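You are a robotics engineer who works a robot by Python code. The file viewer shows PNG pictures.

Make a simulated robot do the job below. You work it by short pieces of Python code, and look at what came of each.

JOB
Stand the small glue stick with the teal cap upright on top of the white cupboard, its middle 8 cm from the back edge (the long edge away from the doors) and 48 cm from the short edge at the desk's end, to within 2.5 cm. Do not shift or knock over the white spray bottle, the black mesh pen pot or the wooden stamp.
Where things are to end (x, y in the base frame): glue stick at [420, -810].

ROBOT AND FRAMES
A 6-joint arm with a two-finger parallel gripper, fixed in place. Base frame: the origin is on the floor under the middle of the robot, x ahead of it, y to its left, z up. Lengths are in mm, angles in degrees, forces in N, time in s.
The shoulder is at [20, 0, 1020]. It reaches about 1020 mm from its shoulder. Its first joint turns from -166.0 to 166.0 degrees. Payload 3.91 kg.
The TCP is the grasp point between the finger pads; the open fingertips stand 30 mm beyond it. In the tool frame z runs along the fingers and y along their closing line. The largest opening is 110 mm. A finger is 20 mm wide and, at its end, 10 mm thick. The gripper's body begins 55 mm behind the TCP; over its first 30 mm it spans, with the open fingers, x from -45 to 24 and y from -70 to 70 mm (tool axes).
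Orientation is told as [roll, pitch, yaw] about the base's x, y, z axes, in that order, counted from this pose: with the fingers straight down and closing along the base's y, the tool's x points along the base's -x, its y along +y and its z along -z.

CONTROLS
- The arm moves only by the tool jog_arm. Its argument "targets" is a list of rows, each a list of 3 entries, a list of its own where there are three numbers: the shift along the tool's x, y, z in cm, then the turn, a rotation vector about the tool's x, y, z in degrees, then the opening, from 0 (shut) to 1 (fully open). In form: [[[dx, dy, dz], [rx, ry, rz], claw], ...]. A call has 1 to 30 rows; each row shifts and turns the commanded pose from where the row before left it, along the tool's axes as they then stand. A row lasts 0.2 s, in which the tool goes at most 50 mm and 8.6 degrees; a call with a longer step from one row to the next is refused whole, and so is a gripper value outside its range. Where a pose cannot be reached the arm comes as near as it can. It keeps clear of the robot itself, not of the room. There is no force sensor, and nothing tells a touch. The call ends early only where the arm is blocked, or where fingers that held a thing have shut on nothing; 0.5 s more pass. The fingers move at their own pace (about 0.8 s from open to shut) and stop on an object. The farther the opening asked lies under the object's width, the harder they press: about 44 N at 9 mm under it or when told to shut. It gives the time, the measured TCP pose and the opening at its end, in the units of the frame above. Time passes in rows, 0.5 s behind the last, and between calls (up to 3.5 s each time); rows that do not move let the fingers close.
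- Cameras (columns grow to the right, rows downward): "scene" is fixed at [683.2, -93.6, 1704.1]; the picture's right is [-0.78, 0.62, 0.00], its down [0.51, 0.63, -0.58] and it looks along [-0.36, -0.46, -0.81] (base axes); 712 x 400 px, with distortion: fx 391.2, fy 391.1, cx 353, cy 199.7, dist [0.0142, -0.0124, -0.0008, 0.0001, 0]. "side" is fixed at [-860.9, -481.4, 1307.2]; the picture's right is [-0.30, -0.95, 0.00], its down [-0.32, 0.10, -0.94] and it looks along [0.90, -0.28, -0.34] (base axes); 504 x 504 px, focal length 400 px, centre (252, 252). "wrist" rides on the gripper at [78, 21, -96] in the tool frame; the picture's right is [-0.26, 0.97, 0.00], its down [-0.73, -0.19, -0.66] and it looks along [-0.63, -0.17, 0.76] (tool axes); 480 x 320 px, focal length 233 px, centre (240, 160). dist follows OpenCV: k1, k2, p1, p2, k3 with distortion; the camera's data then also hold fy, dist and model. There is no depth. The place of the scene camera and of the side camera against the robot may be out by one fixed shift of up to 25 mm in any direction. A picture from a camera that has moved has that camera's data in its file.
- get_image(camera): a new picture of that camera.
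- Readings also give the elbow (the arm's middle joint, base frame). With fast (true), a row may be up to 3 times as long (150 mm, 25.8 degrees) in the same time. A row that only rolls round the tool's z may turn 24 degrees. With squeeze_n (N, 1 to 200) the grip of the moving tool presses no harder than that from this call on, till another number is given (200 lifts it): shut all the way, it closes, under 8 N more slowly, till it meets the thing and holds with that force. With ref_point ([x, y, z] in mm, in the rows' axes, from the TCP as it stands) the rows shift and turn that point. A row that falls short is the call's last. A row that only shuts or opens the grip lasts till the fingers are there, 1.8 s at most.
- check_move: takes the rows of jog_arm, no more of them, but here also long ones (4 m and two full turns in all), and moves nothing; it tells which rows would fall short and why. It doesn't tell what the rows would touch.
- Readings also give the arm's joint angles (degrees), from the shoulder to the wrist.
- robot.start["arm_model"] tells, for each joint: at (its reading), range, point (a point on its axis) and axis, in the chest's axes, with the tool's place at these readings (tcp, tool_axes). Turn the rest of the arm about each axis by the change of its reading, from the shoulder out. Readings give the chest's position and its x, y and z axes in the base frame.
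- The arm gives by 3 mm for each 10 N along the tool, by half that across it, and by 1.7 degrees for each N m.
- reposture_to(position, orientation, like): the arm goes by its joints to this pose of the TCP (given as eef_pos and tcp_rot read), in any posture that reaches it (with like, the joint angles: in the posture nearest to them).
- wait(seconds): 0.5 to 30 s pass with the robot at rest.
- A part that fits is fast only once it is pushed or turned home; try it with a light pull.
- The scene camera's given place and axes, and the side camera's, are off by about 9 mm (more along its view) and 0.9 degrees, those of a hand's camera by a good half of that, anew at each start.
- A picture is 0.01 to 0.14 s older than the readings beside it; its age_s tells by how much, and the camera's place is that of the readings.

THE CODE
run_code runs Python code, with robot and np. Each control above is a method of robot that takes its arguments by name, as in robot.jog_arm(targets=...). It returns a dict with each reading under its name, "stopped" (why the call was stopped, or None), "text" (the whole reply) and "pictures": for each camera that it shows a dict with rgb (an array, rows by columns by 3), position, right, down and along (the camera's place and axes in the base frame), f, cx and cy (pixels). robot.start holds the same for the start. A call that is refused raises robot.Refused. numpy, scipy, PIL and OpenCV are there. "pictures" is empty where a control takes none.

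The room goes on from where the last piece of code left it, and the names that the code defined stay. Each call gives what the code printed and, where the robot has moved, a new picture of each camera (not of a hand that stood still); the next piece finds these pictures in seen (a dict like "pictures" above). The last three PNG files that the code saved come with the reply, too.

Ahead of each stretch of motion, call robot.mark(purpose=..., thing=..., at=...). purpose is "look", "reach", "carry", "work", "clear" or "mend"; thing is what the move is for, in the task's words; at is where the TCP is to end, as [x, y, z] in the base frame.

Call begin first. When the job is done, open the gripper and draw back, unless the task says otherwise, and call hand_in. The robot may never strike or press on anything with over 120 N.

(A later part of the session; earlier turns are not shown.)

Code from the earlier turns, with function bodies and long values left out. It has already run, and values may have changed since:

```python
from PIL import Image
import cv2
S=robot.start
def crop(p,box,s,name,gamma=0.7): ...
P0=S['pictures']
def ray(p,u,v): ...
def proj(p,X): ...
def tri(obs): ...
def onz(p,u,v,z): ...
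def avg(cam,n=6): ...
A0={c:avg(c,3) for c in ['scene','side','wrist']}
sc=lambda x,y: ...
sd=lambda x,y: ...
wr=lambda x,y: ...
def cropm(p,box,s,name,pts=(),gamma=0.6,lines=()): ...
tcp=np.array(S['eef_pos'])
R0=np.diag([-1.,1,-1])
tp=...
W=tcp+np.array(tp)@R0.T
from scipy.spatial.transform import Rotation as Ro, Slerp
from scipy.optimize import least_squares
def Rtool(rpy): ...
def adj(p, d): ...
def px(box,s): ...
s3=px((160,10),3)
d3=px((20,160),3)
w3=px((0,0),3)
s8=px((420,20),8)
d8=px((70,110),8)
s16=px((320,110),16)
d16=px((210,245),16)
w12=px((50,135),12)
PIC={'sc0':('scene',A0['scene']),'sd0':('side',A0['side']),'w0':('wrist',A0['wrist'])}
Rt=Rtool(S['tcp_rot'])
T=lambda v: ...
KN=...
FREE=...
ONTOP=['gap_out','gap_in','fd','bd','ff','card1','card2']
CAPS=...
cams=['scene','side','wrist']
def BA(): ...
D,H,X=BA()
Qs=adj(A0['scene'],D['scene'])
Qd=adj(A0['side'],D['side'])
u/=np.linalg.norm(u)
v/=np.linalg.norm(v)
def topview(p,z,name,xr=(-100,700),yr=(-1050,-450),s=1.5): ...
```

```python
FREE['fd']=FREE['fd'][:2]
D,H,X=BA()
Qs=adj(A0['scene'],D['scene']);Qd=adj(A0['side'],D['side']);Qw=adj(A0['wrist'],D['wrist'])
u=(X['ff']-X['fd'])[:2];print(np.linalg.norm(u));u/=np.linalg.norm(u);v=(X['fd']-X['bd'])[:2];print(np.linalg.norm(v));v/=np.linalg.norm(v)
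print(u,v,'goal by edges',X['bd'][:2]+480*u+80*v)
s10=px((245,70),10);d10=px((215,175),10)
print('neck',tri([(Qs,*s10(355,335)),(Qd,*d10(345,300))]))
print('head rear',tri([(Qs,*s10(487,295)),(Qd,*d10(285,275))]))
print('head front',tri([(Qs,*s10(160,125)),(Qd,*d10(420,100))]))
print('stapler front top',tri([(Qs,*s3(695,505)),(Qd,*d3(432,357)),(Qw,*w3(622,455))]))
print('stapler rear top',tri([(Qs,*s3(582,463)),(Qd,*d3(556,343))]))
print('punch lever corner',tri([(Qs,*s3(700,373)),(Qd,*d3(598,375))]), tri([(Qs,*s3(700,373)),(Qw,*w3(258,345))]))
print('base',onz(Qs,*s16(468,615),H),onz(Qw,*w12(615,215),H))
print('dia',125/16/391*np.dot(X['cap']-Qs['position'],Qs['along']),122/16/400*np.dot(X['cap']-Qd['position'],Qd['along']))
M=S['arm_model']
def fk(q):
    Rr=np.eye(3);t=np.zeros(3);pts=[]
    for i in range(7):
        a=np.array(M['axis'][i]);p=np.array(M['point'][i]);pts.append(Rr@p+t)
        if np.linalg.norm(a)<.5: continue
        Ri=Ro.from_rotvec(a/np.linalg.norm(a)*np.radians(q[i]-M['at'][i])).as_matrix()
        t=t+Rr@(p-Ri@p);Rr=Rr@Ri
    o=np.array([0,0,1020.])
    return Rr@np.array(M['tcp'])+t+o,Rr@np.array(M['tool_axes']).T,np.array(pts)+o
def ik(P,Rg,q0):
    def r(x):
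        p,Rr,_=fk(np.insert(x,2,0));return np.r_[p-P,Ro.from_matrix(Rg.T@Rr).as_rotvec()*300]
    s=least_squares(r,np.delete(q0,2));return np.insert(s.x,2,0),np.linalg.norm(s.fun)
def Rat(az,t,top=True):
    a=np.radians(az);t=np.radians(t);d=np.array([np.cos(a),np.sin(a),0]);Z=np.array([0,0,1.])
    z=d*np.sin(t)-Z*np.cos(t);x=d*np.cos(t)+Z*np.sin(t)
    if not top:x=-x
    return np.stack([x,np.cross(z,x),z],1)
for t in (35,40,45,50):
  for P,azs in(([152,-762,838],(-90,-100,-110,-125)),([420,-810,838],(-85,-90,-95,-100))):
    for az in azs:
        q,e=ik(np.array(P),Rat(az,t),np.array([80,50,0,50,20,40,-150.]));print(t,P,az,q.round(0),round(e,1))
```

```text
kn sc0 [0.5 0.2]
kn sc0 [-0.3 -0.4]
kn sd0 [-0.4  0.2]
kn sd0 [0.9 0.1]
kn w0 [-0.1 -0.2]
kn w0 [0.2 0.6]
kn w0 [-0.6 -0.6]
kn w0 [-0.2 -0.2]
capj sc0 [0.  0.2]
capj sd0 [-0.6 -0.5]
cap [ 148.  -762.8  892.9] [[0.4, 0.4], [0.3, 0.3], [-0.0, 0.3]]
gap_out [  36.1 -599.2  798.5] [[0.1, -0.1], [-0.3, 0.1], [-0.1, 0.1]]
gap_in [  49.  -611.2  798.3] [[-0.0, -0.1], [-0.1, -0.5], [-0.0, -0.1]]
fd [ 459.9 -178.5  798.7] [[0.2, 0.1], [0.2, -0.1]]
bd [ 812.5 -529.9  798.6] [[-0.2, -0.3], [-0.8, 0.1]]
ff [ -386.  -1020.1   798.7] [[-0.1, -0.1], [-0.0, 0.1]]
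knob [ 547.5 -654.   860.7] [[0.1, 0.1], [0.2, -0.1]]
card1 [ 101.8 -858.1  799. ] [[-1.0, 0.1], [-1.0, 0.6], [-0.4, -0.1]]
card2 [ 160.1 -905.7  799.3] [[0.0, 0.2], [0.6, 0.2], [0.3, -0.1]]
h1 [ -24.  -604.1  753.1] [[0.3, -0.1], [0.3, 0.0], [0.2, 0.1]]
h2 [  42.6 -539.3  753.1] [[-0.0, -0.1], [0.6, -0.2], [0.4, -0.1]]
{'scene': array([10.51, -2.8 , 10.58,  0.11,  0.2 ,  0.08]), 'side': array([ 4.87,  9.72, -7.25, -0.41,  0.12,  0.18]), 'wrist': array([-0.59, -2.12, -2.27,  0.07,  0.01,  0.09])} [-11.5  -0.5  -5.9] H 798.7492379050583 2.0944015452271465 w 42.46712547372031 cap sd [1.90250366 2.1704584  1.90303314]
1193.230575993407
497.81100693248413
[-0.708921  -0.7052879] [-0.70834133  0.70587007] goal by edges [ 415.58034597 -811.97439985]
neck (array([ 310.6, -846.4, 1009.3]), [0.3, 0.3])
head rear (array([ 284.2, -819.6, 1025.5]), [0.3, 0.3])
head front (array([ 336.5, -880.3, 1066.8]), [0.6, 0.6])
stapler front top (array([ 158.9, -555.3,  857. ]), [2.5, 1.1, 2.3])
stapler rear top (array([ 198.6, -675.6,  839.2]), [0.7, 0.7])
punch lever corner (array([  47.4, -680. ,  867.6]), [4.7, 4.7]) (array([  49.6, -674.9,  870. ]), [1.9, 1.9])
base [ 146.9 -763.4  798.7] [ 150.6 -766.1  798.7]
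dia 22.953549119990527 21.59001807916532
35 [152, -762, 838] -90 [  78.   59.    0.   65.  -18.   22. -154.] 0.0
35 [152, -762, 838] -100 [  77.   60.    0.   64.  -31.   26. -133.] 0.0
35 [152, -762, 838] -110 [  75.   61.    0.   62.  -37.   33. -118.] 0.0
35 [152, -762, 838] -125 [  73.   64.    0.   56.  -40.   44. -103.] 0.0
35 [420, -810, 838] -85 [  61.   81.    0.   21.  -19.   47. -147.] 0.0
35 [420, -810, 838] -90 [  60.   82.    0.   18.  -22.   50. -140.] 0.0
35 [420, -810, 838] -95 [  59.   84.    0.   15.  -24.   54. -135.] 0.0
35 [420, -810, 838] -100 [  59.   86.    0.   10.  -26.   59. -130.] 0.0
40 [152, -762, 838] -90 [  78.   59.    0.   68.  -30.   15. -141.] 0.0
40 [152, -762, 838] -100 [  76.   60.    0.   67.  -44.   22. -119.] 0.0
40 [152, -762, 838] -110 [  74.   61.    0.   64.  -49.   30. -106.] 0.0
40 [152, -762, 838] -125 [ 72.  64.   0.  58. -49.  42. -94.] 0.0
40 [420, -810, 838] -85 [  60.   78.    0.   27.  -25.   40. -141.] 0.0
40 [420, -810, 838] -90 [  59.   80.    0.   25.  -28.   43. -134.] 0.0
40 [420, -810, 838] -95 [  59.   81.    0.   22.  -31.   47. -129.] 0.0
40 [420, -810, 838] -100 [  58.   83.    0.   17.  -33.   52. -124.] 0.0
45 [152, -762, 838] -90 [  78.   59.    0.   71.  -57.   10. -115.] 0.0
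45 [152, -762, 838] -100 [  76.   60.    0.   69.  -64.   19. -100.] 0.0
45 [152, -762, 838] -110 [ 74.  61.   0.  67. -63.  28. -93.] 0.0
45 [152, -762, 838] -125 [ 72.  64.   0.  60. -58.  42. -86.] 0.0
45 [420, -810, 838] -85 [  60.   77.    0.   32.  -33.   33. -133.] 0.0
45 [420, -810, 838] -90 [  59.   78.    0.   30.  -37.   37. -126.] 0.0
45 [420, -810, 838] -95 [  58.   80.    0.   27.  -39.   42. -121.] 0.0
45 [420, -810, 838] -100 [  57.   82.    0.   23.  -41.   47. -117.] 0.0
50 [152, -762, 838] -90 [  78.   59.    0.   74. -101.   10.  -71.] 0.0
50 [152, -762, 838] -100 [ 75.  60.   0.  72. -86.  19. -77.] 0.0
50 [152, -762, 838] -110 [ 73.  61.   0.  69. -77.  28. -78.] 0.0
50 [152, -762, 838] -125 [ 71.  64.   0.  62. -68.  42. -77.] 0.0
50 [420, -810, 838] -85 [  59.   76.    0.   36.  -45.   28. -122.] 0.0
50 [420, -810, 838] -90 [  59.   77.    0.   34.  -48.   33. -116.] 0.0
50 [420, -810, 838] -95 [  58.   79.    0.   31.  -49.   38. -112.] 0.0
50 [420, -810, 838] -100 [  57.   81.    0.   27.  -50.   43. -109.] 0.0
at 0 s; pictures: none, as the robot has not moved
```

```python
# box on the gripper's -x side
def rb(x):
    P=[T([x[0],-x[1],x[2]]),T([x[0],x[1],x[2]]),T([x[4],-x[1],x[3]]),T([x[4],x[1],x[3]])]
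    return (proj(Qs,P)-np.array([s8(247,662),s8(335,712),s8(235,755),s8(310,800)])).ravel()
s=least_squares(rb,[-50,14,-105,-75,-50]);print('box',s.x.round(0),s.fun.round(1))
def boxpts(xr,yr,zr,st=6):
    g=[np.linspace(a,b,max(2,int(abs(b-a)/st)+1)) for a,b in(xr,yr,zr)]
    return np.stack(np.meshgrid(*g),-1).reshape(-1,3)
def hand(gap):
    g=gap/2
    return np.vstack([boxpts((-10,10),(g,g+16),(-55,30)),boxpts((-10,10),(-g-16,-g),(-55,30)),boxpts((-45,24),(-70,70),(-85,-55)),
      boxpts((-30,30),(-65,65),(-110,-85)),boxpts((-60,-24),(-18,18),(-115,-70)),boxpts((-45,45),(-45,45),(-250,-110),10),boxpts((60,110),(0,45),(-130,-80))])
def sbox(P,c,ang,hl,hw,z0,z1):
    a=np.radians(ang);d=P[:,:2]-c
    q=np.stack([abs(d@[np.cos(a),np.sin(a)])-hl,abs(d@[-np.sin(a),np.cos(a)])-hw,abs(P[:,2]-(z0+z1)/2)-(z1-z0)/2],1)
    return (np.linalg.norm(q.clip(0),axis=1)+q.max(1).clip(None,0)).min()
OB={'bottle':([305,-843],-48,54,29,799,980),'head':([315,-853],-48,56,18,980,1075),'stapler':([177,-615],-71,75,19,799,858),
    'punch':([22,-745],32,60,52,799,872),'ink':([400,-688],-42,72,56,799,818),'stamp':([548,-654],90,32,16,799,878),'bowl':([275,-505],0,75,75,799,850),'top':([215,-775],45,600,250,0,799)}
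def clear(poses,stick=None):
    out={k:1e9 for k in OB}
    for P,Rr,g in poses:
        pts=hand(g)
        if stick is not None: pts=np.vstack([pts,stick])
        Wp=P+pts@Rr.T
        for k,o in OB.items(): out[k]=min(out[k],round(sbox(Wp,*o)))
    return out
def rows(P,Rr,poses):
    L=[]
    for P2,R2,g in poses:
        L.append([(Rr.T@(P2-P)/10).round(4).tolist(),np.degrees(Ro.from_matrix(Rr.T@R2).as_rotvec()).round(4).tolist(),round(float(g)/110,4)]);P,Rr=P2,R2
    return L
def bez(C,s):
    C=[np.array(c,float) for c in C]
    while len(C)>1: C=[a*(1-s)+b*s for a,b in zip(C[:-1],C[1:])]
    return C[0]
def ease(n):
    w=np.minimum(np.minimum(np.arange(n)+1,n-np.arange(n)),2.5);return np.cumsum(w)/w.sum()
def path(C,Ra,Rb,g0,g1,n):
    sl=Slerp([0,1],Ro.from_matrix([Ra,Rb]))
    return [(bez(C,s),sl(min(s,1)).as_matrix(),g0+(g1-g0)*s) for s in ease(n)]
TILT=40
Rg=Rat(-110,TILT);G=np.array([148,-763,844.]);PRE=G-75*Rg[:,2]
p1=path([tcp,(tcp*2+PRE)/3+[20,0,20],PRE-70*Rg[:,2],PRE],Rt,Rg,110,55,12)
r1=rows(tcp,Rt,p1)
print(PRE,[(round(np.linalg.norm(r[0]),1),round(np.linalg.norm(r[1]),1)) for r in r1])
print(clear(p1));print(clear([(G,Rg,55)]))
for az in(-90,-95,-100): print(az,clear([(np.array([420,-810,844.]),Rat(az,TILT),50)]))
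print(robot.check_move(targets=r1+rows(PRE,Rg,[(G,Rg,55),(np.array([170,-720,920.]),Rg,0),(np.array([400,-720,920.]),Rat(-97,TILT),0),(np.array([420,-810,880.]),Rat(-97,TILT),0),(np.array([420,-810,844.]),Rat(-97,TILT),0)]))['text'])
```

```text
box [-48.  14. -93. -59. -45.] [ 0.6 -0.3 -0.6  0.3 -0.  -0.6  0.   0.6]
[ 164.48847328 -717.69829198  901.45333323] [(np.float64(1.3), np.float64(3.0)), (np.float64(2.6), np.float64(6.1)), (np.float64(3.4), np.float64(7.6)), (np.float64(3.5), np.float64(7.6)), (np.float64(3.5), np.float64(7.6)), (np.float64(3.5), np.float64(7.6)), (np.float64(3.3), np.float64(7.6)), (np.float64(3.1), np.float64(7.6)), (np.float64(2.8), np.float64(7.6)), (np.float64(2.5), np.float64(7.6)), (np.float64(1.8), np.float64(6.1)), (np.float64(0.8), np.float64(3.0))]
{'bottle': 79, 'head': 94, 'stapler': 45, 'punch': 30, 'ink': 111, 'stamp': 277, 'bowl': 84, 'top': 73}
{'bottle': 57, 'head': 93, 'stapler': 1, 'punch': 3, 'ink': 90, 'stamp': 288, 'bowl': 82, 'top': 16}
-90 {'bottle': 23, 'head': 34, 'stapler': 139, 'punch': 250, 'ink': 38, 'stamp': 55, 'bowl': 129, 'top': 16}
-95 {'bottle': 24, 'head': 34, 'stapler': 145, 'punch': 254, 'ink': 36, 'stamp': 54, 'bowl': 130, 'top': 16}
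-100 {'bottle': 25, 'head': 35, 'stapler': 151, 'punch': 256, 'ink': 34, 'stamp': 56, 'bowl': 132, 'top': 16}
every row is in reach
at 0 s; pictures: scene, wrist, side
```

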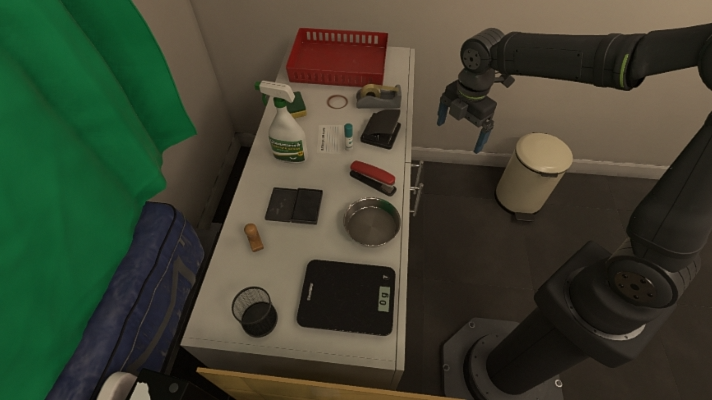

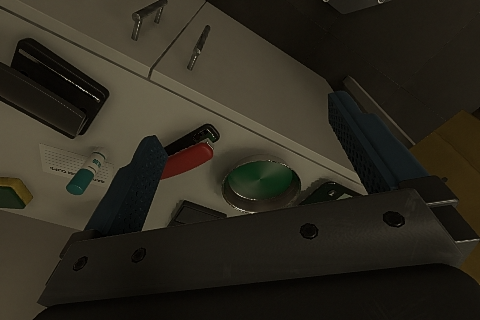

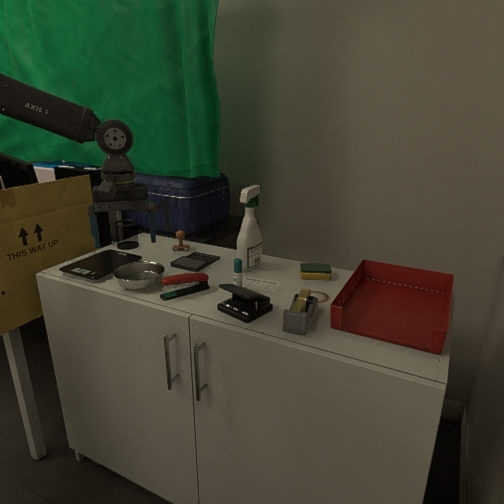

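```python
def hand(gap):
    g=gap/2
    return np.vstack([boxpts((-10,10),(g,g+16),(-55,30)),boxpts((-10,10),(-g-16,-g),(-55,30)),boxpts((-24,24),(-70,70),(-85,-55)),
      boxpts((-28,28),(-65,65),(-110,-85)),boxpts((-49,-24),(-16,16),(-97,-56)),boxpts((-42,42),(-45,45),(-250,-110),10),boxpts((60,110),(0,45),(-130,-80))])
OB['stapler']=([167,-585],-71,45,19,799,860);OB['stapler_rear']=([191,-657],-71,35,19,799,848)
Rg=Rat(-114,TILT);G=np.array([148,-763,846.]);PRE=G-75*Rg[:,2]
p1=path([tcp,(tcp*2+PRE)/3+[20,0,20],PRE-70*Rg[:,2],PRE],Rt,Rg,110,55,12)
r1=rows(tcp,Rt,p1)
c1=clear(p1);c2=clear([(G,Rg,55)]);print(c1,c2)
if min(c1.values())>25 and min(c2.values())>12:
    robot.mark(purpose='reach',thing='glue stick',at=G.tolist())
    o=robot.jog_arm(targets=r1);print(o['text']);print(PRE,Ro.from_matrix(Rg@R0.T).as_euler('xyz',degrees=True))
```

```text
{'bottle': 73, 'head': 87, 'stapler': 57, 'punch': 34, 'ink': 126, 'stamp': 281, 'bowl': 94, 'top': 75, 'stapler_rear': 51} {'bottle': 53, 'head': 89, 'stapler': 43, 'punch': 2, 'ink': 110, 'stamp': 290, 'bowl': 97, 'top': 18, 'stapler_rear': 10}
at 0 s; pictures: none, as the robot has not moved
```

```python
cropm(Qs,(335,100,410,200),11,'a.png')
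cropm(Qw,(0,25,130,205),7,'b.png')
cropm(Qd,(150,250,285,330),9,'c.png')
```

```text
at 0 s; pictures: a.png, b.png, c.png
```

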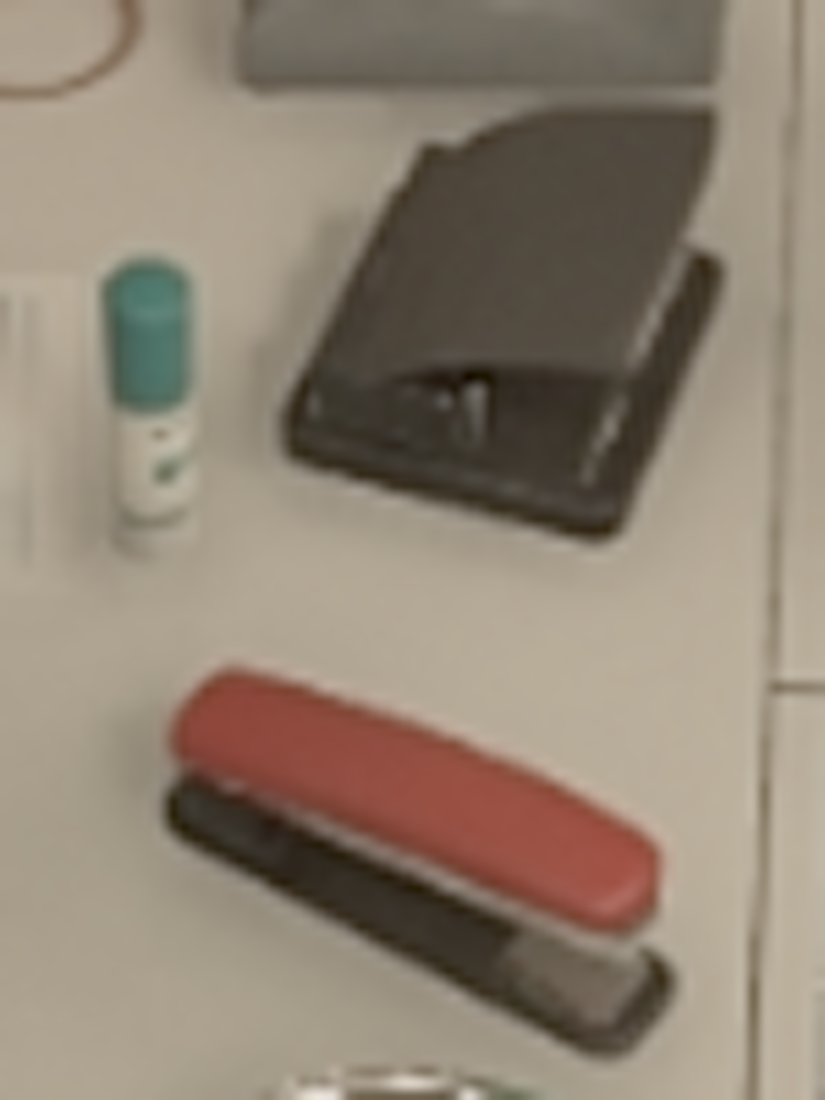

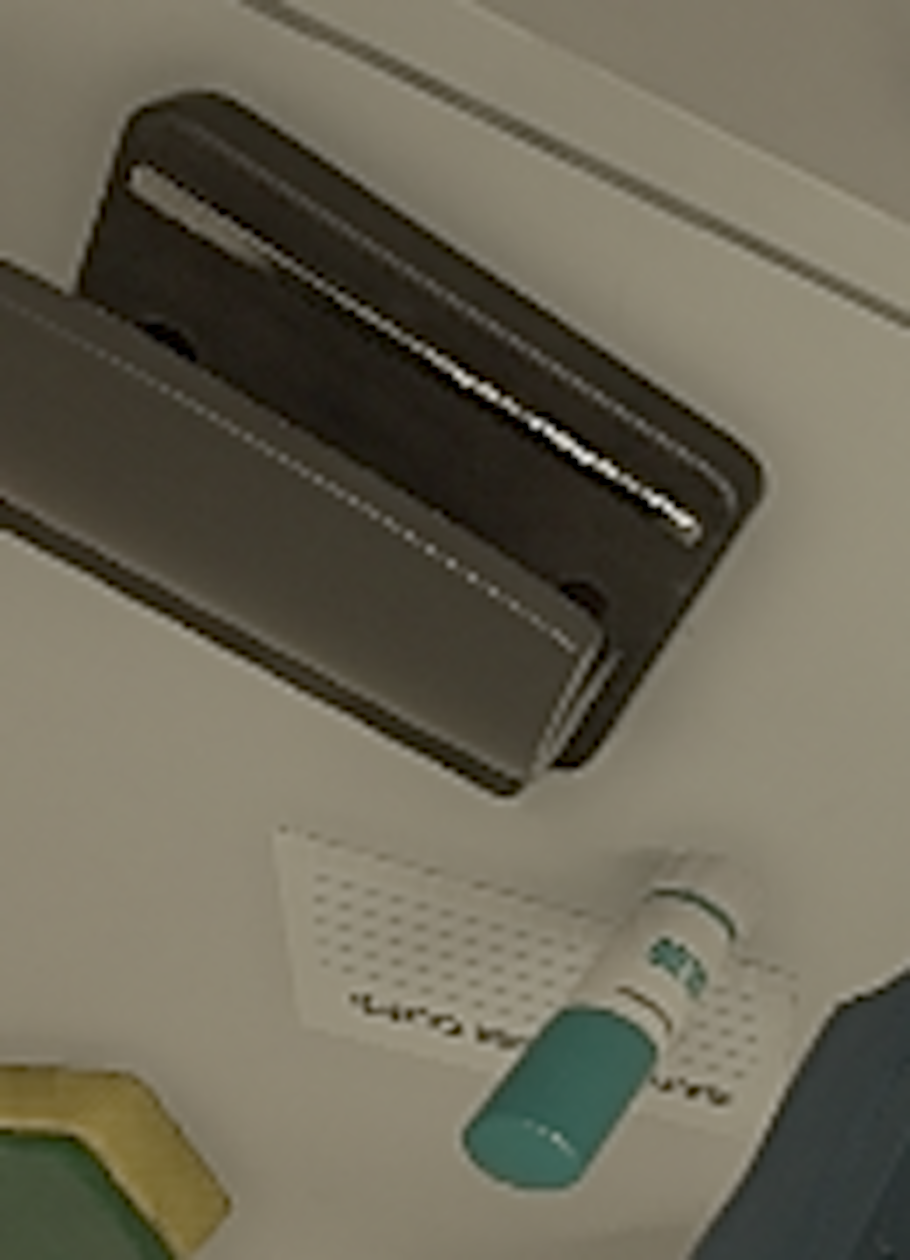

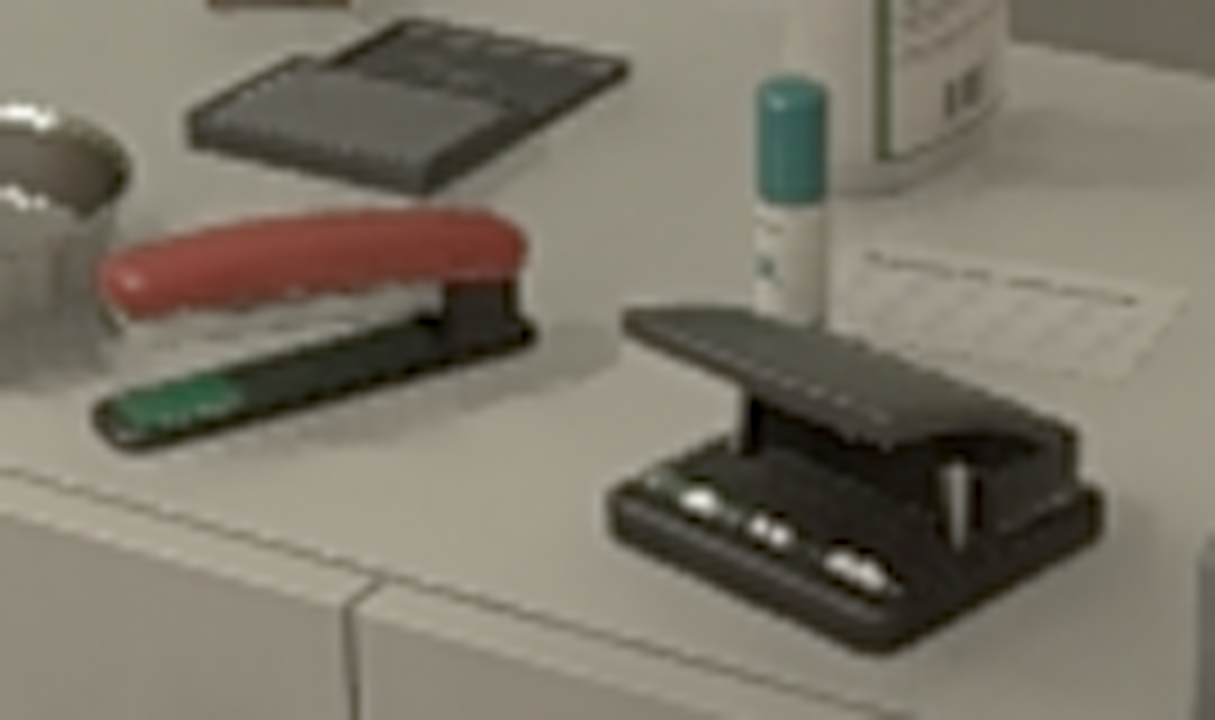

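```python
s11=px((335,100),11);w7=px((0,25),7);d9=px((150,250),9)
print('punch base corner',tri([(Qs,*s11(287,420)),(Qw,*w7(572,768))]))
print('punch hinge corner',tri([(Qs,*s11(308,368)),(Qw,*w7(512,797))]))
print('lever corner',tri([(Qs,*s11(626,372)),(Qw,*w7(598,640)),(Qd,*d9(625,318))]))
print('stapler rear',tri([(Qs,*s11(215,700)),(Qd,*d9(500,220))]))
OB['punch']=([21,-745],32,59,47,799,818);OB['hinge']=([36,-769],32,53,17,799,850);OB['lever']=([12,-731],32,53,27,799,873)
Rg=Rat(-108,TILT);G=np.array([148,-763,847.]);PRE=G-75*Rg[:,2];OPEN=44
p1=path([tcp,(tcp*2+PRE)/3+[20,0,20],PRE-70*Rg[:,2],PRE],Rt,Rg,110,OPEN,12)
r1=rows(tcp,Rt,p1)
c1=clear(p1);c2=clear([(G-s*Rg[:,2],Rg,OPEN) for s in (0,20,40)]);print(c1,c2,max(np.linalg.norm(r[1]) for r in r1))
if min(c1.values())>25 and min(c2.values())>=9:
    robot.mark(purpose='reach',thing='glue stick',at=G.tolist())
    o=robot.jog_arm(targets=r1);print(o['text']);print(PRE,Ro.from_matrix(Rg@R0.T).as_euler('xyz',degrees=True))
```

```text
punch base corner (array([ 100.2, -761.2,  813.5]), [1.9, 1.9])
punch hinge corner (array([  94.5, -759.8,  832.7]), [1.0, 1.0])
lever corner (array([  51. , -682.1,  867.4]), [2.5, 1.2, 2.6])
stapler rear (array([ 196.4, -675.9,  840.4]), [0.2, 0.2])
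{'bottle': 82, 'head': 97, 'stapler': 57, 'punch': 71, 'ink': 130, 'stamp': 290, 'bowl': 95, 'top': 76, 'stapler_rear': 47, 'hinge': 53, 'lever': 50} {'bottle': 58, 'head': 94, 'stapler': 42, 'punch': 15, 'ink': 109, 'stamp': 291, 'bowl': 95, 'top': 19, 'stapler_rear': 11, 'hinge': 20, 'lever': 31} 7.779279682592727
t: 3.0
eef_pos: [163.4, -717.6, 904.4]
tcp_rot: [-0.2, 39.6, 71.9]
finger_gap: 43.6
joint angles: [72.8, 50.5, 0.0, 73.4, -46.4, 30.3, -109.4]
elbow: [109.7, -291.7, 1311.2]
joints allow a turn about the tool's z of: [280.0, -60.0]
chest position: [0.7, 1.0, 1020.5]
chest axes: [[1.0, 0.0, 0.0], [0.0, 1.0, 0.0], [0.0, 0.0, 1.0]]
[ 162.89742214 -717.15044914  904.45333323] [-6.36110936e-15  4.00000000e+01  7.20000000e+01]
at 3 s; pictures: scene, wrist, side
```

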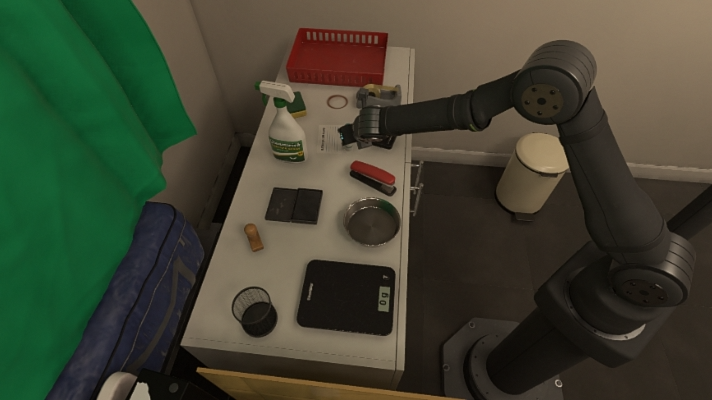

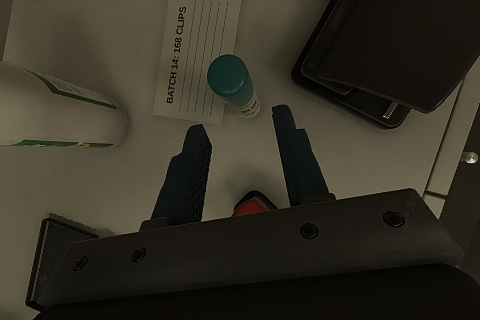

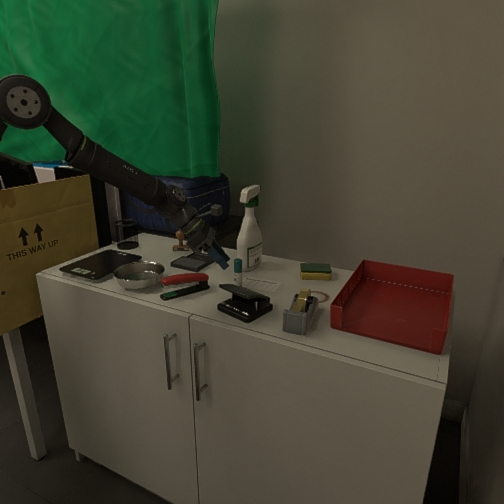

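```python
A1={c:avg(c,3) for c in cams}
o1=robot.get_image(camera='wrist');print(o1['text'])
def circ(c,r,z): 
    a=np.linspace(0,2*np.pi,40);return np.stack([c[0]+r*np.cos(a),c[1]+r*np.sin(a),np.full(40,z)],1)
Qw1=adj(A1['wrist'],D['wrist'])
P1=np.array(o['eef_pos']);R1=Rtool(o['tcp_rot']);T1=lambda v:P1+R1@np.array(v,float)
tips=[T1([a*10,b*21.8,30]) for a in(-1,1) for b in(-1,1)]
cropm(Qw1,(140,20,330,170),6,'a.png',tips,lines=[circ(G,11,893),circ(G,11,H)])
cropm(adj(A1['side'],D['side']),(160,190,280,310),8,'b.png',tips)
cropm(Qw1,(0,0,480,320),3,'c.png',[X['gap_in'],X['gap_out'],X['h1']])
```

```text
taken
at 3 s; pictures: a.png, b.png, c.png
```

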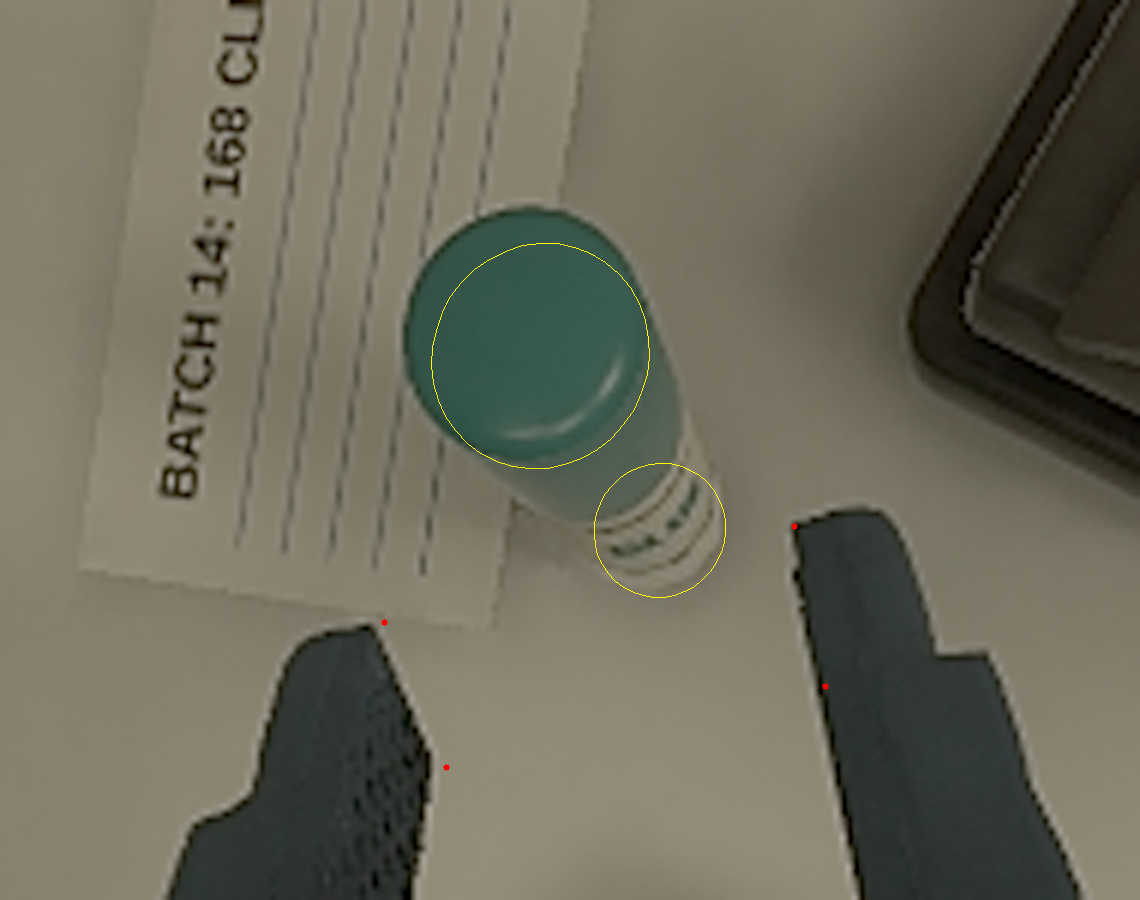

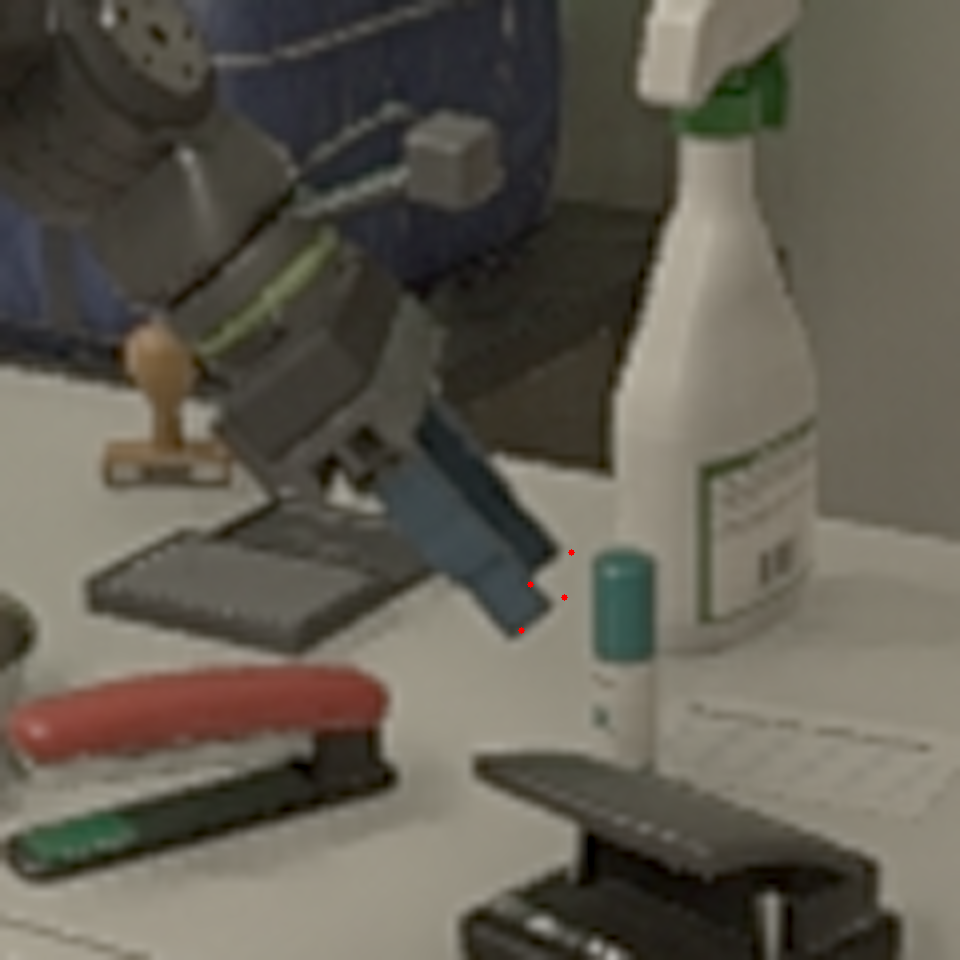

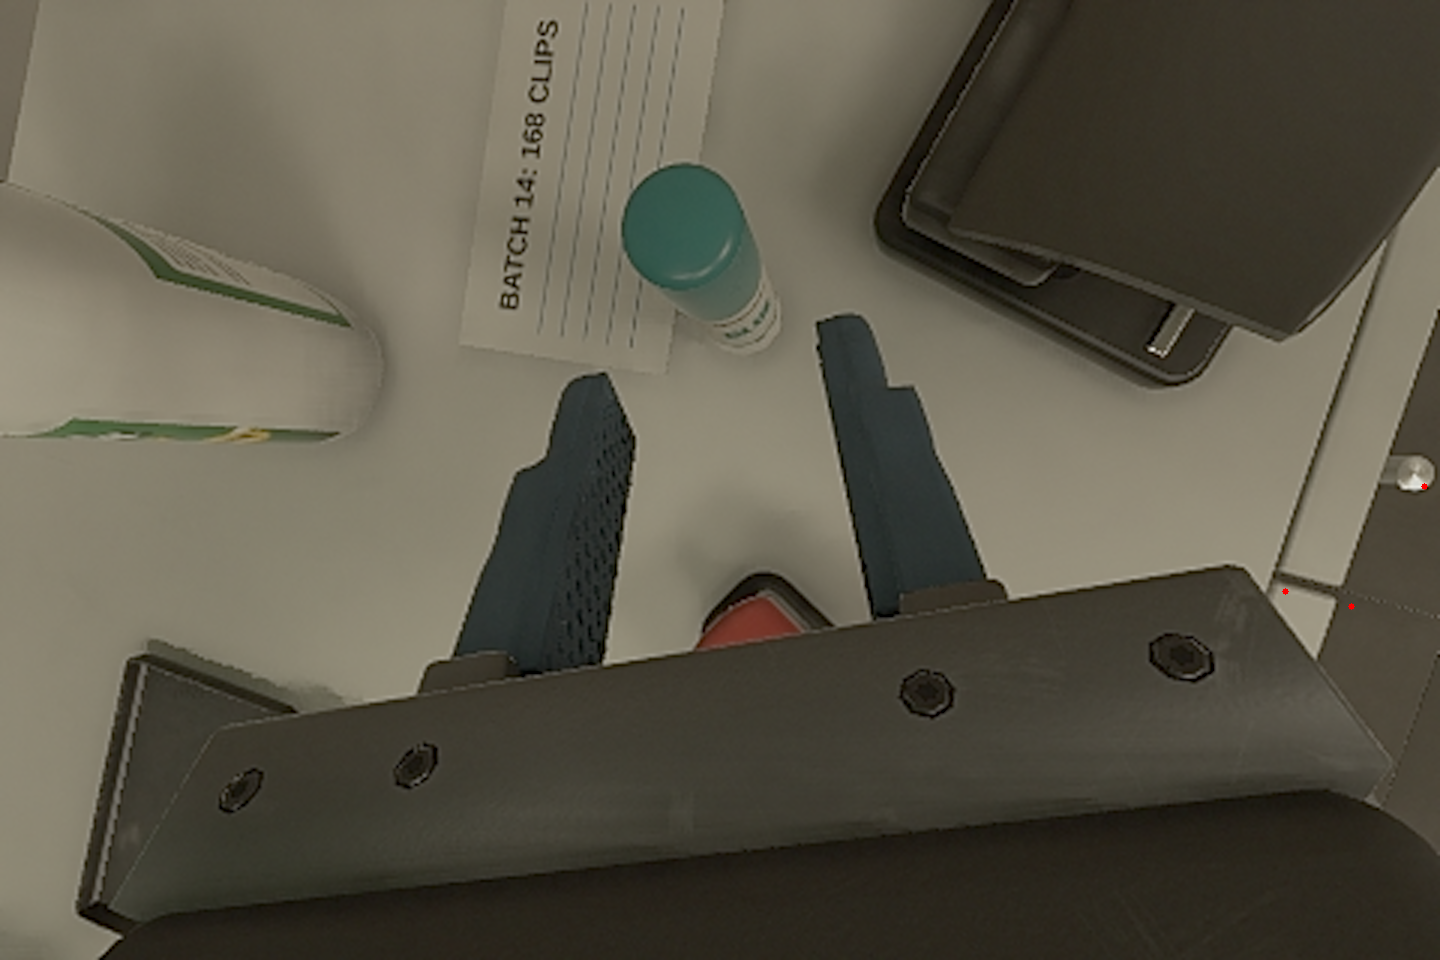

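```python
PIC['w1']=('wrist',A1['wrist']);PIC['sd1']=('side',A1['side'])
w6=px((140,20),6);e8=px((160,190),8)
FREE['cap'].append(('w1',w6(521,328)))
FREE['gap_in'].append(('w1',w3(1278,577)));FREE['gap_out'].append(('w1',w3(1341,592)));FREE['h1'].append(('w1',w3(1415,473)))
FREE['card3']=[('w1',w6(80,568)),('sc0',s3(471,428)),('w0',w12(705,635))]
FREE['card4']=[('w1',w6(492,629)),('w0',w12(775,352))]
ONTOP+=['card3','card4']
for Lz in (30,28.5):
    KN=[('sc0',T([0,-59,Lz]),s8(168,828),.7),('sc0',T([0,59,Lz]),s8(463,1047),.7),
    ('sd0',T([0,-59,Lz]),d8(668,1052),.7),('sd0',T([0,59,Lz]),d8(224,1095),.7),
    ('w0',T([10,-55,Lz]),w3(464,405),1.5),('w0',T([-10,-55,Lz]),w3(505,470),1.5),
    ('w0',T([10,55,Lz]),w3(985,281),1.5),('w0',T([-10,55,Lz]),w3(986,367),1.5),
    ('w1',T1([10,-22,Lz]),w6(373,622),1.5),('w1',T1([-10,-22,Lz]),w6(433,760),1.5),('w1',T1([10,22,Lz]),w6(792,526),1.5),
    ('sd1',T1([10,25,Lz]),e8(552,603),.7),('sd1',T1([-10,26,Lz]),e8(513,639),.7),('sd1',T1([10,-23,Lz]),e8(560,552),.7)]
    D,H,X=BA();print()
```

```text
kn sc0 [0.7 0.3]
kn sc0 [-0.3 -0.5]
kn sd0 [-0.9  0.1]
kn sd0 [ 0.8 -0.2]
kn w0 [ 0.5 -0.6]
kn w0 [0.8 0. ]
kn w0 [-1.5 -1.5]
kn w0 [-0.9 -1.3]
kn w1 [ 1.7 -0.5]
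kn w1 [2.1 0.5]
kn w1 [ 0.1 -0.8]
kn sd1 [ 0.4 -0.5]
kn sd1 [-0.1 -0.6]
kn sd1 [ 0.4 -0.3]
capj sc0 [0.1 0.3]
capj sd0 [-0.6  0. ]
cap [ 148.1 -766.4  892.1] [[0.3, 0.2], [0.4, 0.3], [-0.2, 0.3], [0.0, 0.1]]
gap_out [  36.1 -601.5  796.3] [[0.1, -0.2], [-0.2, 0.2], [-0.7, 0.2], [0.0, 0.3]]
gap_in [  48.8 -613.4  796.4] [[0.0, -0.1], [-0.1, -0.5], [-0.5, -0.2], [-0.1, 0.3]]
fd [ 462.7 -178.2  796.9] [[0.1, 0.0], [0.1, -0.1]]
bd [ 817.8 -532.7  796.8] [[-0.3, -0.4], [-0.9, 0.2]]
ff [ -389.3 -1025.3   796.9] [[-0.0, -0.3], [-0.1, 0.0]]
knob [ 550.4 -657.2  859.8] [[0.1, 0.1], [0.1, -0.1]]
card1 [ 101.2 -862.4  797.3] [[-0.9, -0.0], [-1.0, 0.8], [-0.3, -0.1]]
card2 [ 159.9 -910.7  797.7] [[0.1, 0.1], [0.7, 0.3], [0.4, -0.0]]
h1 [ -24.5 -606.3  750. ] [[0.3, -0.1], [0.4, 0.3], [-0.3, 0.1], [-0.0, 0.4]]
h2 [  43.2 -540.6  750.6] [[0.0, 0.1], [0.4, -0.2], [0.2, -0.1]]
card3 [ 240.2 -812.4  797.8] [[0.4, -1.0], [-0.3, 0.8], [2.1, 0.5]]
card4 [ 181.5 -763.3  797.1] [[-0.1, 0.2], [-0.3, -0.3]]
{'scene': array([11.89, -2.3 ,  5.07,  0.12,  0.  ,  0.23]), 'side': array([  5.02,  10.79, -14.51,  -0.35,   0.28,   0.12]), 'wrist': array([-0.01, -1.73, -3.36, -0.01, -0.2 ,  0.31])} [-13.5   1.1  -4.8] H 797.0264452656178 1.227953025312643 w 40.79072203925707 cap sd [0.52451757 0.78961602 1.44711447]

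kn sc0 [0.6 0.1]
kn sc0 [-0.3 -0.7]
kn sd0 [-0.8 -0.1]
kn sd0 [ 0.7 -0.3]
kn w0 [ 0.3 -0.5]
kn w0 [0.6 0.1]
kn w0 [-1.4 -1.3]
kn w0 [-0.9 -1.1]
kn w1 [ 1.6 -0.4]
kn w1 [2.  0.7]
kn w1 [ 0.1 -0.7]
kn sd1 [ 0.4 -0.4]
kn sd1 [-0.1 -0.6]
kn sd1 [ 0.4 -0.2]
capj sc0 [0.2 0.4]
capj sd0 [-0.6  0.3]
cap [ 148.4 -765.4  893.6] [[0.3, 0.2], [0.4, 0.3], [-0.1, 0.3], [0.0, 0.1]]
gap_out [  36.3 -601.   798.1] [[0.0, -0.2], [-0.2, 0.2], [-0.6, 0.2], [0.0, 0.3]]
gap_in [  49.1 -612.8  798.1] [[-0.0, -0.1], [-0.1, -0.5], [-0.5, -0.2], [-0.1, 0.3]]
fd [ 461.9 -178.4  798.7] [[0.1, 0.0], [0.1, -0.1]]
bd [ 816.2 -531.8  798.6] [[-0.3, -0.4], [-0.9, 0.2]]
ff [ -387.8 -1023.6   798.7] [[-0.0, -0.3], [-0.1, 0.0]]
knob [ 549.6 -656.2  861.4] [[0.1, 0.1], [0.1, -0.1]]
card1 [ 101.6 -861.   799.1] [[-0.9, -0.0], [-1.0, 0.8], [-0.3, -0.1]]
card2 [ 160.1 -909.1  799.4] [[0.1, 0.1], [0.7, 0.3], [0.3, -0.0]]
h1 [ -24.2 -605.7  752. ] [[0.3, -0.1], [0.4, 0.3], [-0.3, 0.1], [-0.0, 0.4]]
h2 [  43.3 -540.1  752.5] [[0.0, 0.0], [0.4, -0.2], [0.2, -0.1]]
card3 [ 240.  -811.   799.5] [[0.3, -0.9], [-0.3, 0.8], [2.0, 0.4]]
card4 [ 181.5 -762.1  798.9] [[-0.2, 0.2], [-0.4, -0.4]]
{'scene': array([12.31, -2.92,  5.97,  0.12,  0.02,  0.2 ]), 'side': array([  4.96,   9.95, -11.87,  -0.33,   0.22,   0.12]), 'wrist': array([-0.23, -0.85, -4.29, -0.01, -0.1 ,  0.29])} [-13.2   0.9  -4.5] H 798.8001550631798 1.219057839536752 w 40.227790390914166 cap sd [0.52023394 0.78134082 1.43537809]
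at 3 s; pictures: none, as the robot has not moved
```

```python
G=np.array([148.3,-765.0,848.])
p2=path([PRE,G],Rg,Rg,OPEN,OPEN,5)
r2=rows(PRE,Rg,p2)+[[[0,0,0],[0,0,0],OPEN/110],[[0,0,0],[0,0,0],0]]
print(clear(p2))
robot.mark(purpose='reach',thing='glue stick',at=G.tolist())
o=robot.jog_arm(targets=r2,squeeze_n=20);print(o['text'])
```

```text
{'bottle': 57, 'head': 93, 'stapler': 43, 'punch': 16, 'ink': 110, 'stamp': 290, 'bowl': 95, 'top': 20, 'stapler_rear': 12, 'hinge': 20, 'lever': 31}
t: 6.0
eef_pos: [147.9, -766.1, 847.2]
tcp_rot: [0.1, 40.0, 72.1]
finger_gap: 24.1
joint angles: [75.2, 60.0, 0.0, 64.4, -46.8, 28.6, -110.7]
elbow: [109.1, -337.2, 1255.5]
joints allow a turn about the tool's z of: [280.0, -60.0]
chest position: [0.7, 1.0, 1020.5]
chest axes: [[1.0, 0.0, 0.0], [0.0, 1.0, 0.0], [0.0, 0.0, 1.0]]
at 6 s; pictures: scene, wrist, side
```

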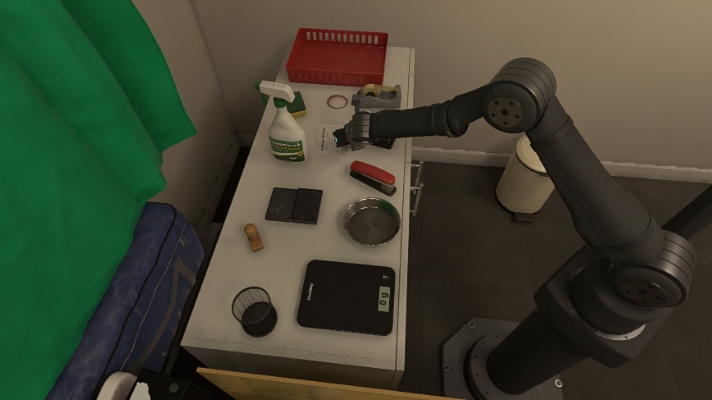

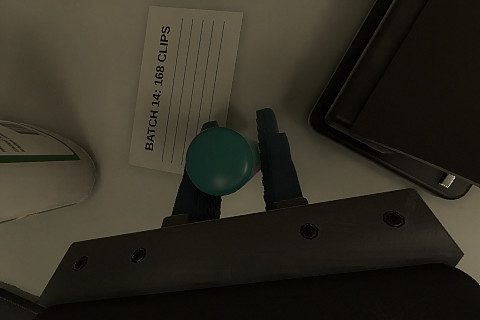

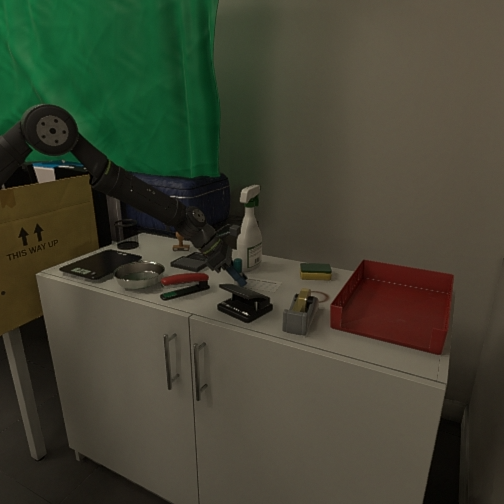

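```python
og=o;A2={c:avg(c,3) for c in cams}
Qw2=adj(A2['wrist'],D['wrist']);Qw1=adj(A1['wrist'],D['wrist']);Qs=adj(A0['scene'],D['scene']);Qd=adj(A0['side'],D['side'])
cropm(Qw2,(140,80,330,230),6,'a.png',lines=[circ(X['cap'],11.7,892),circ(X['cap'],11.7,H)])
cropm(adj(A2['side'],D['side']),(160,190,280,310),8,'b.png')
print('bottle base',[onz(Qw1,*w3(*a),H+3) for a in[(384,365),(345,437),(345,305)]],[onz(Qs,*s10(*a),H) for a in[(310,890),(450,930),(590,925)]])
print('neck',tri([(Qs,*s10(355,335)),(Qd,*d10(345,300))]))
print('head rear',tri([(Qs,*s10(487,295)),(Qd,*d10(285,275))]))
print('head front',tri([(Qs,*s10(160,125)),(Qd,*d10(420,100))]))
print('ink corner',onz(Qs,*s3(342,533),H+6))
u=(X['ff']-X['fd'])[:2];u/=np.linalg.norm(u);v=(X['fd']-X['bd'])[:2];v/=np.linalg.norm(v)
print('goal by edges',X['bd'][:2]+480*u+80*v)
OB['bottle']=([309,-848],-50,56,29,799,980);OB['head']=([317,-857],-50,58,18,980,1075)
def wire(o):
    c,ang,hl,hw,z0,z1=o;a=np.radians(ang);e=np.array([np.cos(a),np.sin(a)]);f=np.array([-e[1],e[0]])
    q=[np.array(c)+i*hl*e+j*hw*f for i,j in[(1,1),(1,-1),(-1,-1),(-1,1),(1,1)]]
    return [[[*k,z] for k in q] for z in(z0,z1)]+[[[*k,z0],[*k,z1]] for k in q]
cropm(Qs,(245,70,325,175),10,'c.png',[[420,-810,H]],lines=wire(OB['bottle'])+wire(OB['head']))
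stick=(np.vstack([circ(G,12,z) for z in np.linspace(H,894,12)])-G)@Rg
Rp=Rat(-97,TILT);GOAL=np.array([421,-810.5,848.]);OVER=GOAL+[0,0,14]
from scipy.interpolate import CubicSpline
def spath(Wp,Ra,Rb,g0,g1,n):
    Wp=np.array(Wp,float);d=np.r_[0,np.cumsum(np.linalg.norm(np.diff(Wp,axis=0),axis=1))];cs=CubicSpline(d/d[-1],Wp,bc_type='natural')
    sl=Slerp([0,1],Ro.from_matrix([Ra,Rb]))
    return [(cs(s),sl(min(s,1)).as_matrix(),g0+(g1-g0)*s) for s in ease(n)]
p3=spath([G,G+[1,1,25],[180,-745,905],[290,-725,915],[390,-745,907],[419,-795,886],OVER],Rg,Rp,24,24,15)
for P_,R_,g_ in p3: print(P_.round(0),{k:v for k,v in clear([(P_,R_,g_)],stick).items() if v<60})
print(clear([(GOAL,Rp,50)],stick))
r3=rows(G,Rg,[(a,b,0) for a,b,c in p3]);print(robot.check_move(targets=r3+rows(OVER,Rp,[(GOAL-[0,0,3],Rp,0)]))['text'])
```

```text
bottle base [array([ 269.2, -818.1,  801.8]), array([ 296.3, -803.7,  801.8]), array([ 271.5, -844.8,  801.8])] [array([ 350.8, -872.2,  798.8]), array([ 326.2, -831.5,  798.8]), array([ 291.7, -806.4,  798.8])]
neck (array([ 311.2, -848.9, 1010.9]), [0.4, 0.4])
head rear (array([ 284.6, -821.8, 1027.1]), [0.2, 0.2])
head front (array([ 337. , -882.8, 1068.7]), [0.5, 0.5])
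ink corner [ 416.7 -775.6  804.8]
goal by edges [ 419.276842   -813.78633493]
[ 148. -765.  860.] {'stapler': 51, 'punch': 29, 'top': 11, 'stapler_rear': 23, 'hinge': 30, 'lever': 38}
[ 152. -762.  881.] {'punch': 44, 'top': 32, 'stapler_rear': 44, 'hinge': 33, 'lever': 56}
[ 171. -750.  900.] {'bottle': 59, 'top': 51, 'stapler_rear': 44, 'hinge': 54}
[ 195. -739.  911.] {'bottle': 54, 'stapler_rear': 35}
[ 221. -732.  916.] {'bottle': 51, 'stapler_rear': 38}
[ 249. -728.  917.] {'bottle': 36, 'stapler_rear': 45}
[ 279. -726.  916.] {'bottle': 29, 'head': 49}
[ 309. -724.  914.] {'bottle': 39, 'head': 45, 'ink': 51}
[ 339. -725.  912.] {'bottle': 42, 'head': 50, 'ink': 45}
[ 366. -731.  910.] {'bottle': 52, 'head': 51, 'ink': 43}
[ 390. -745.  907.] {'head': 56, 'ink': 40, 'top': 59}
[ 408. -768.  902.] {'bottle': 59, 'head': 54, 'ink': 34, 'top': 53}
[ 418. -791.  889.] {'bottle': 52, 'head': 47, 'ink': 22, 'top': 41}
[ 421. -805.  872.] {'bottle': 38, 'head': 40, 'ink': 16, 'top': 24}
[ 421. -810.  862.] {'bottle': 30, 'head': 37, 'ink': 21, 'top': 14}
{'bottle': 26, 'head': 37, 'stapler': 197, 'punch': 268, 'ink': 21, 'stamp': 65, 'bowl': 136, 'top': 0, 'stapler_rear': 154, 'hinge': 269, 'lever': 288}
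every row is in reach
at 6 s; pictures: scene, wrist, side, a.png, b.png, c.png
```

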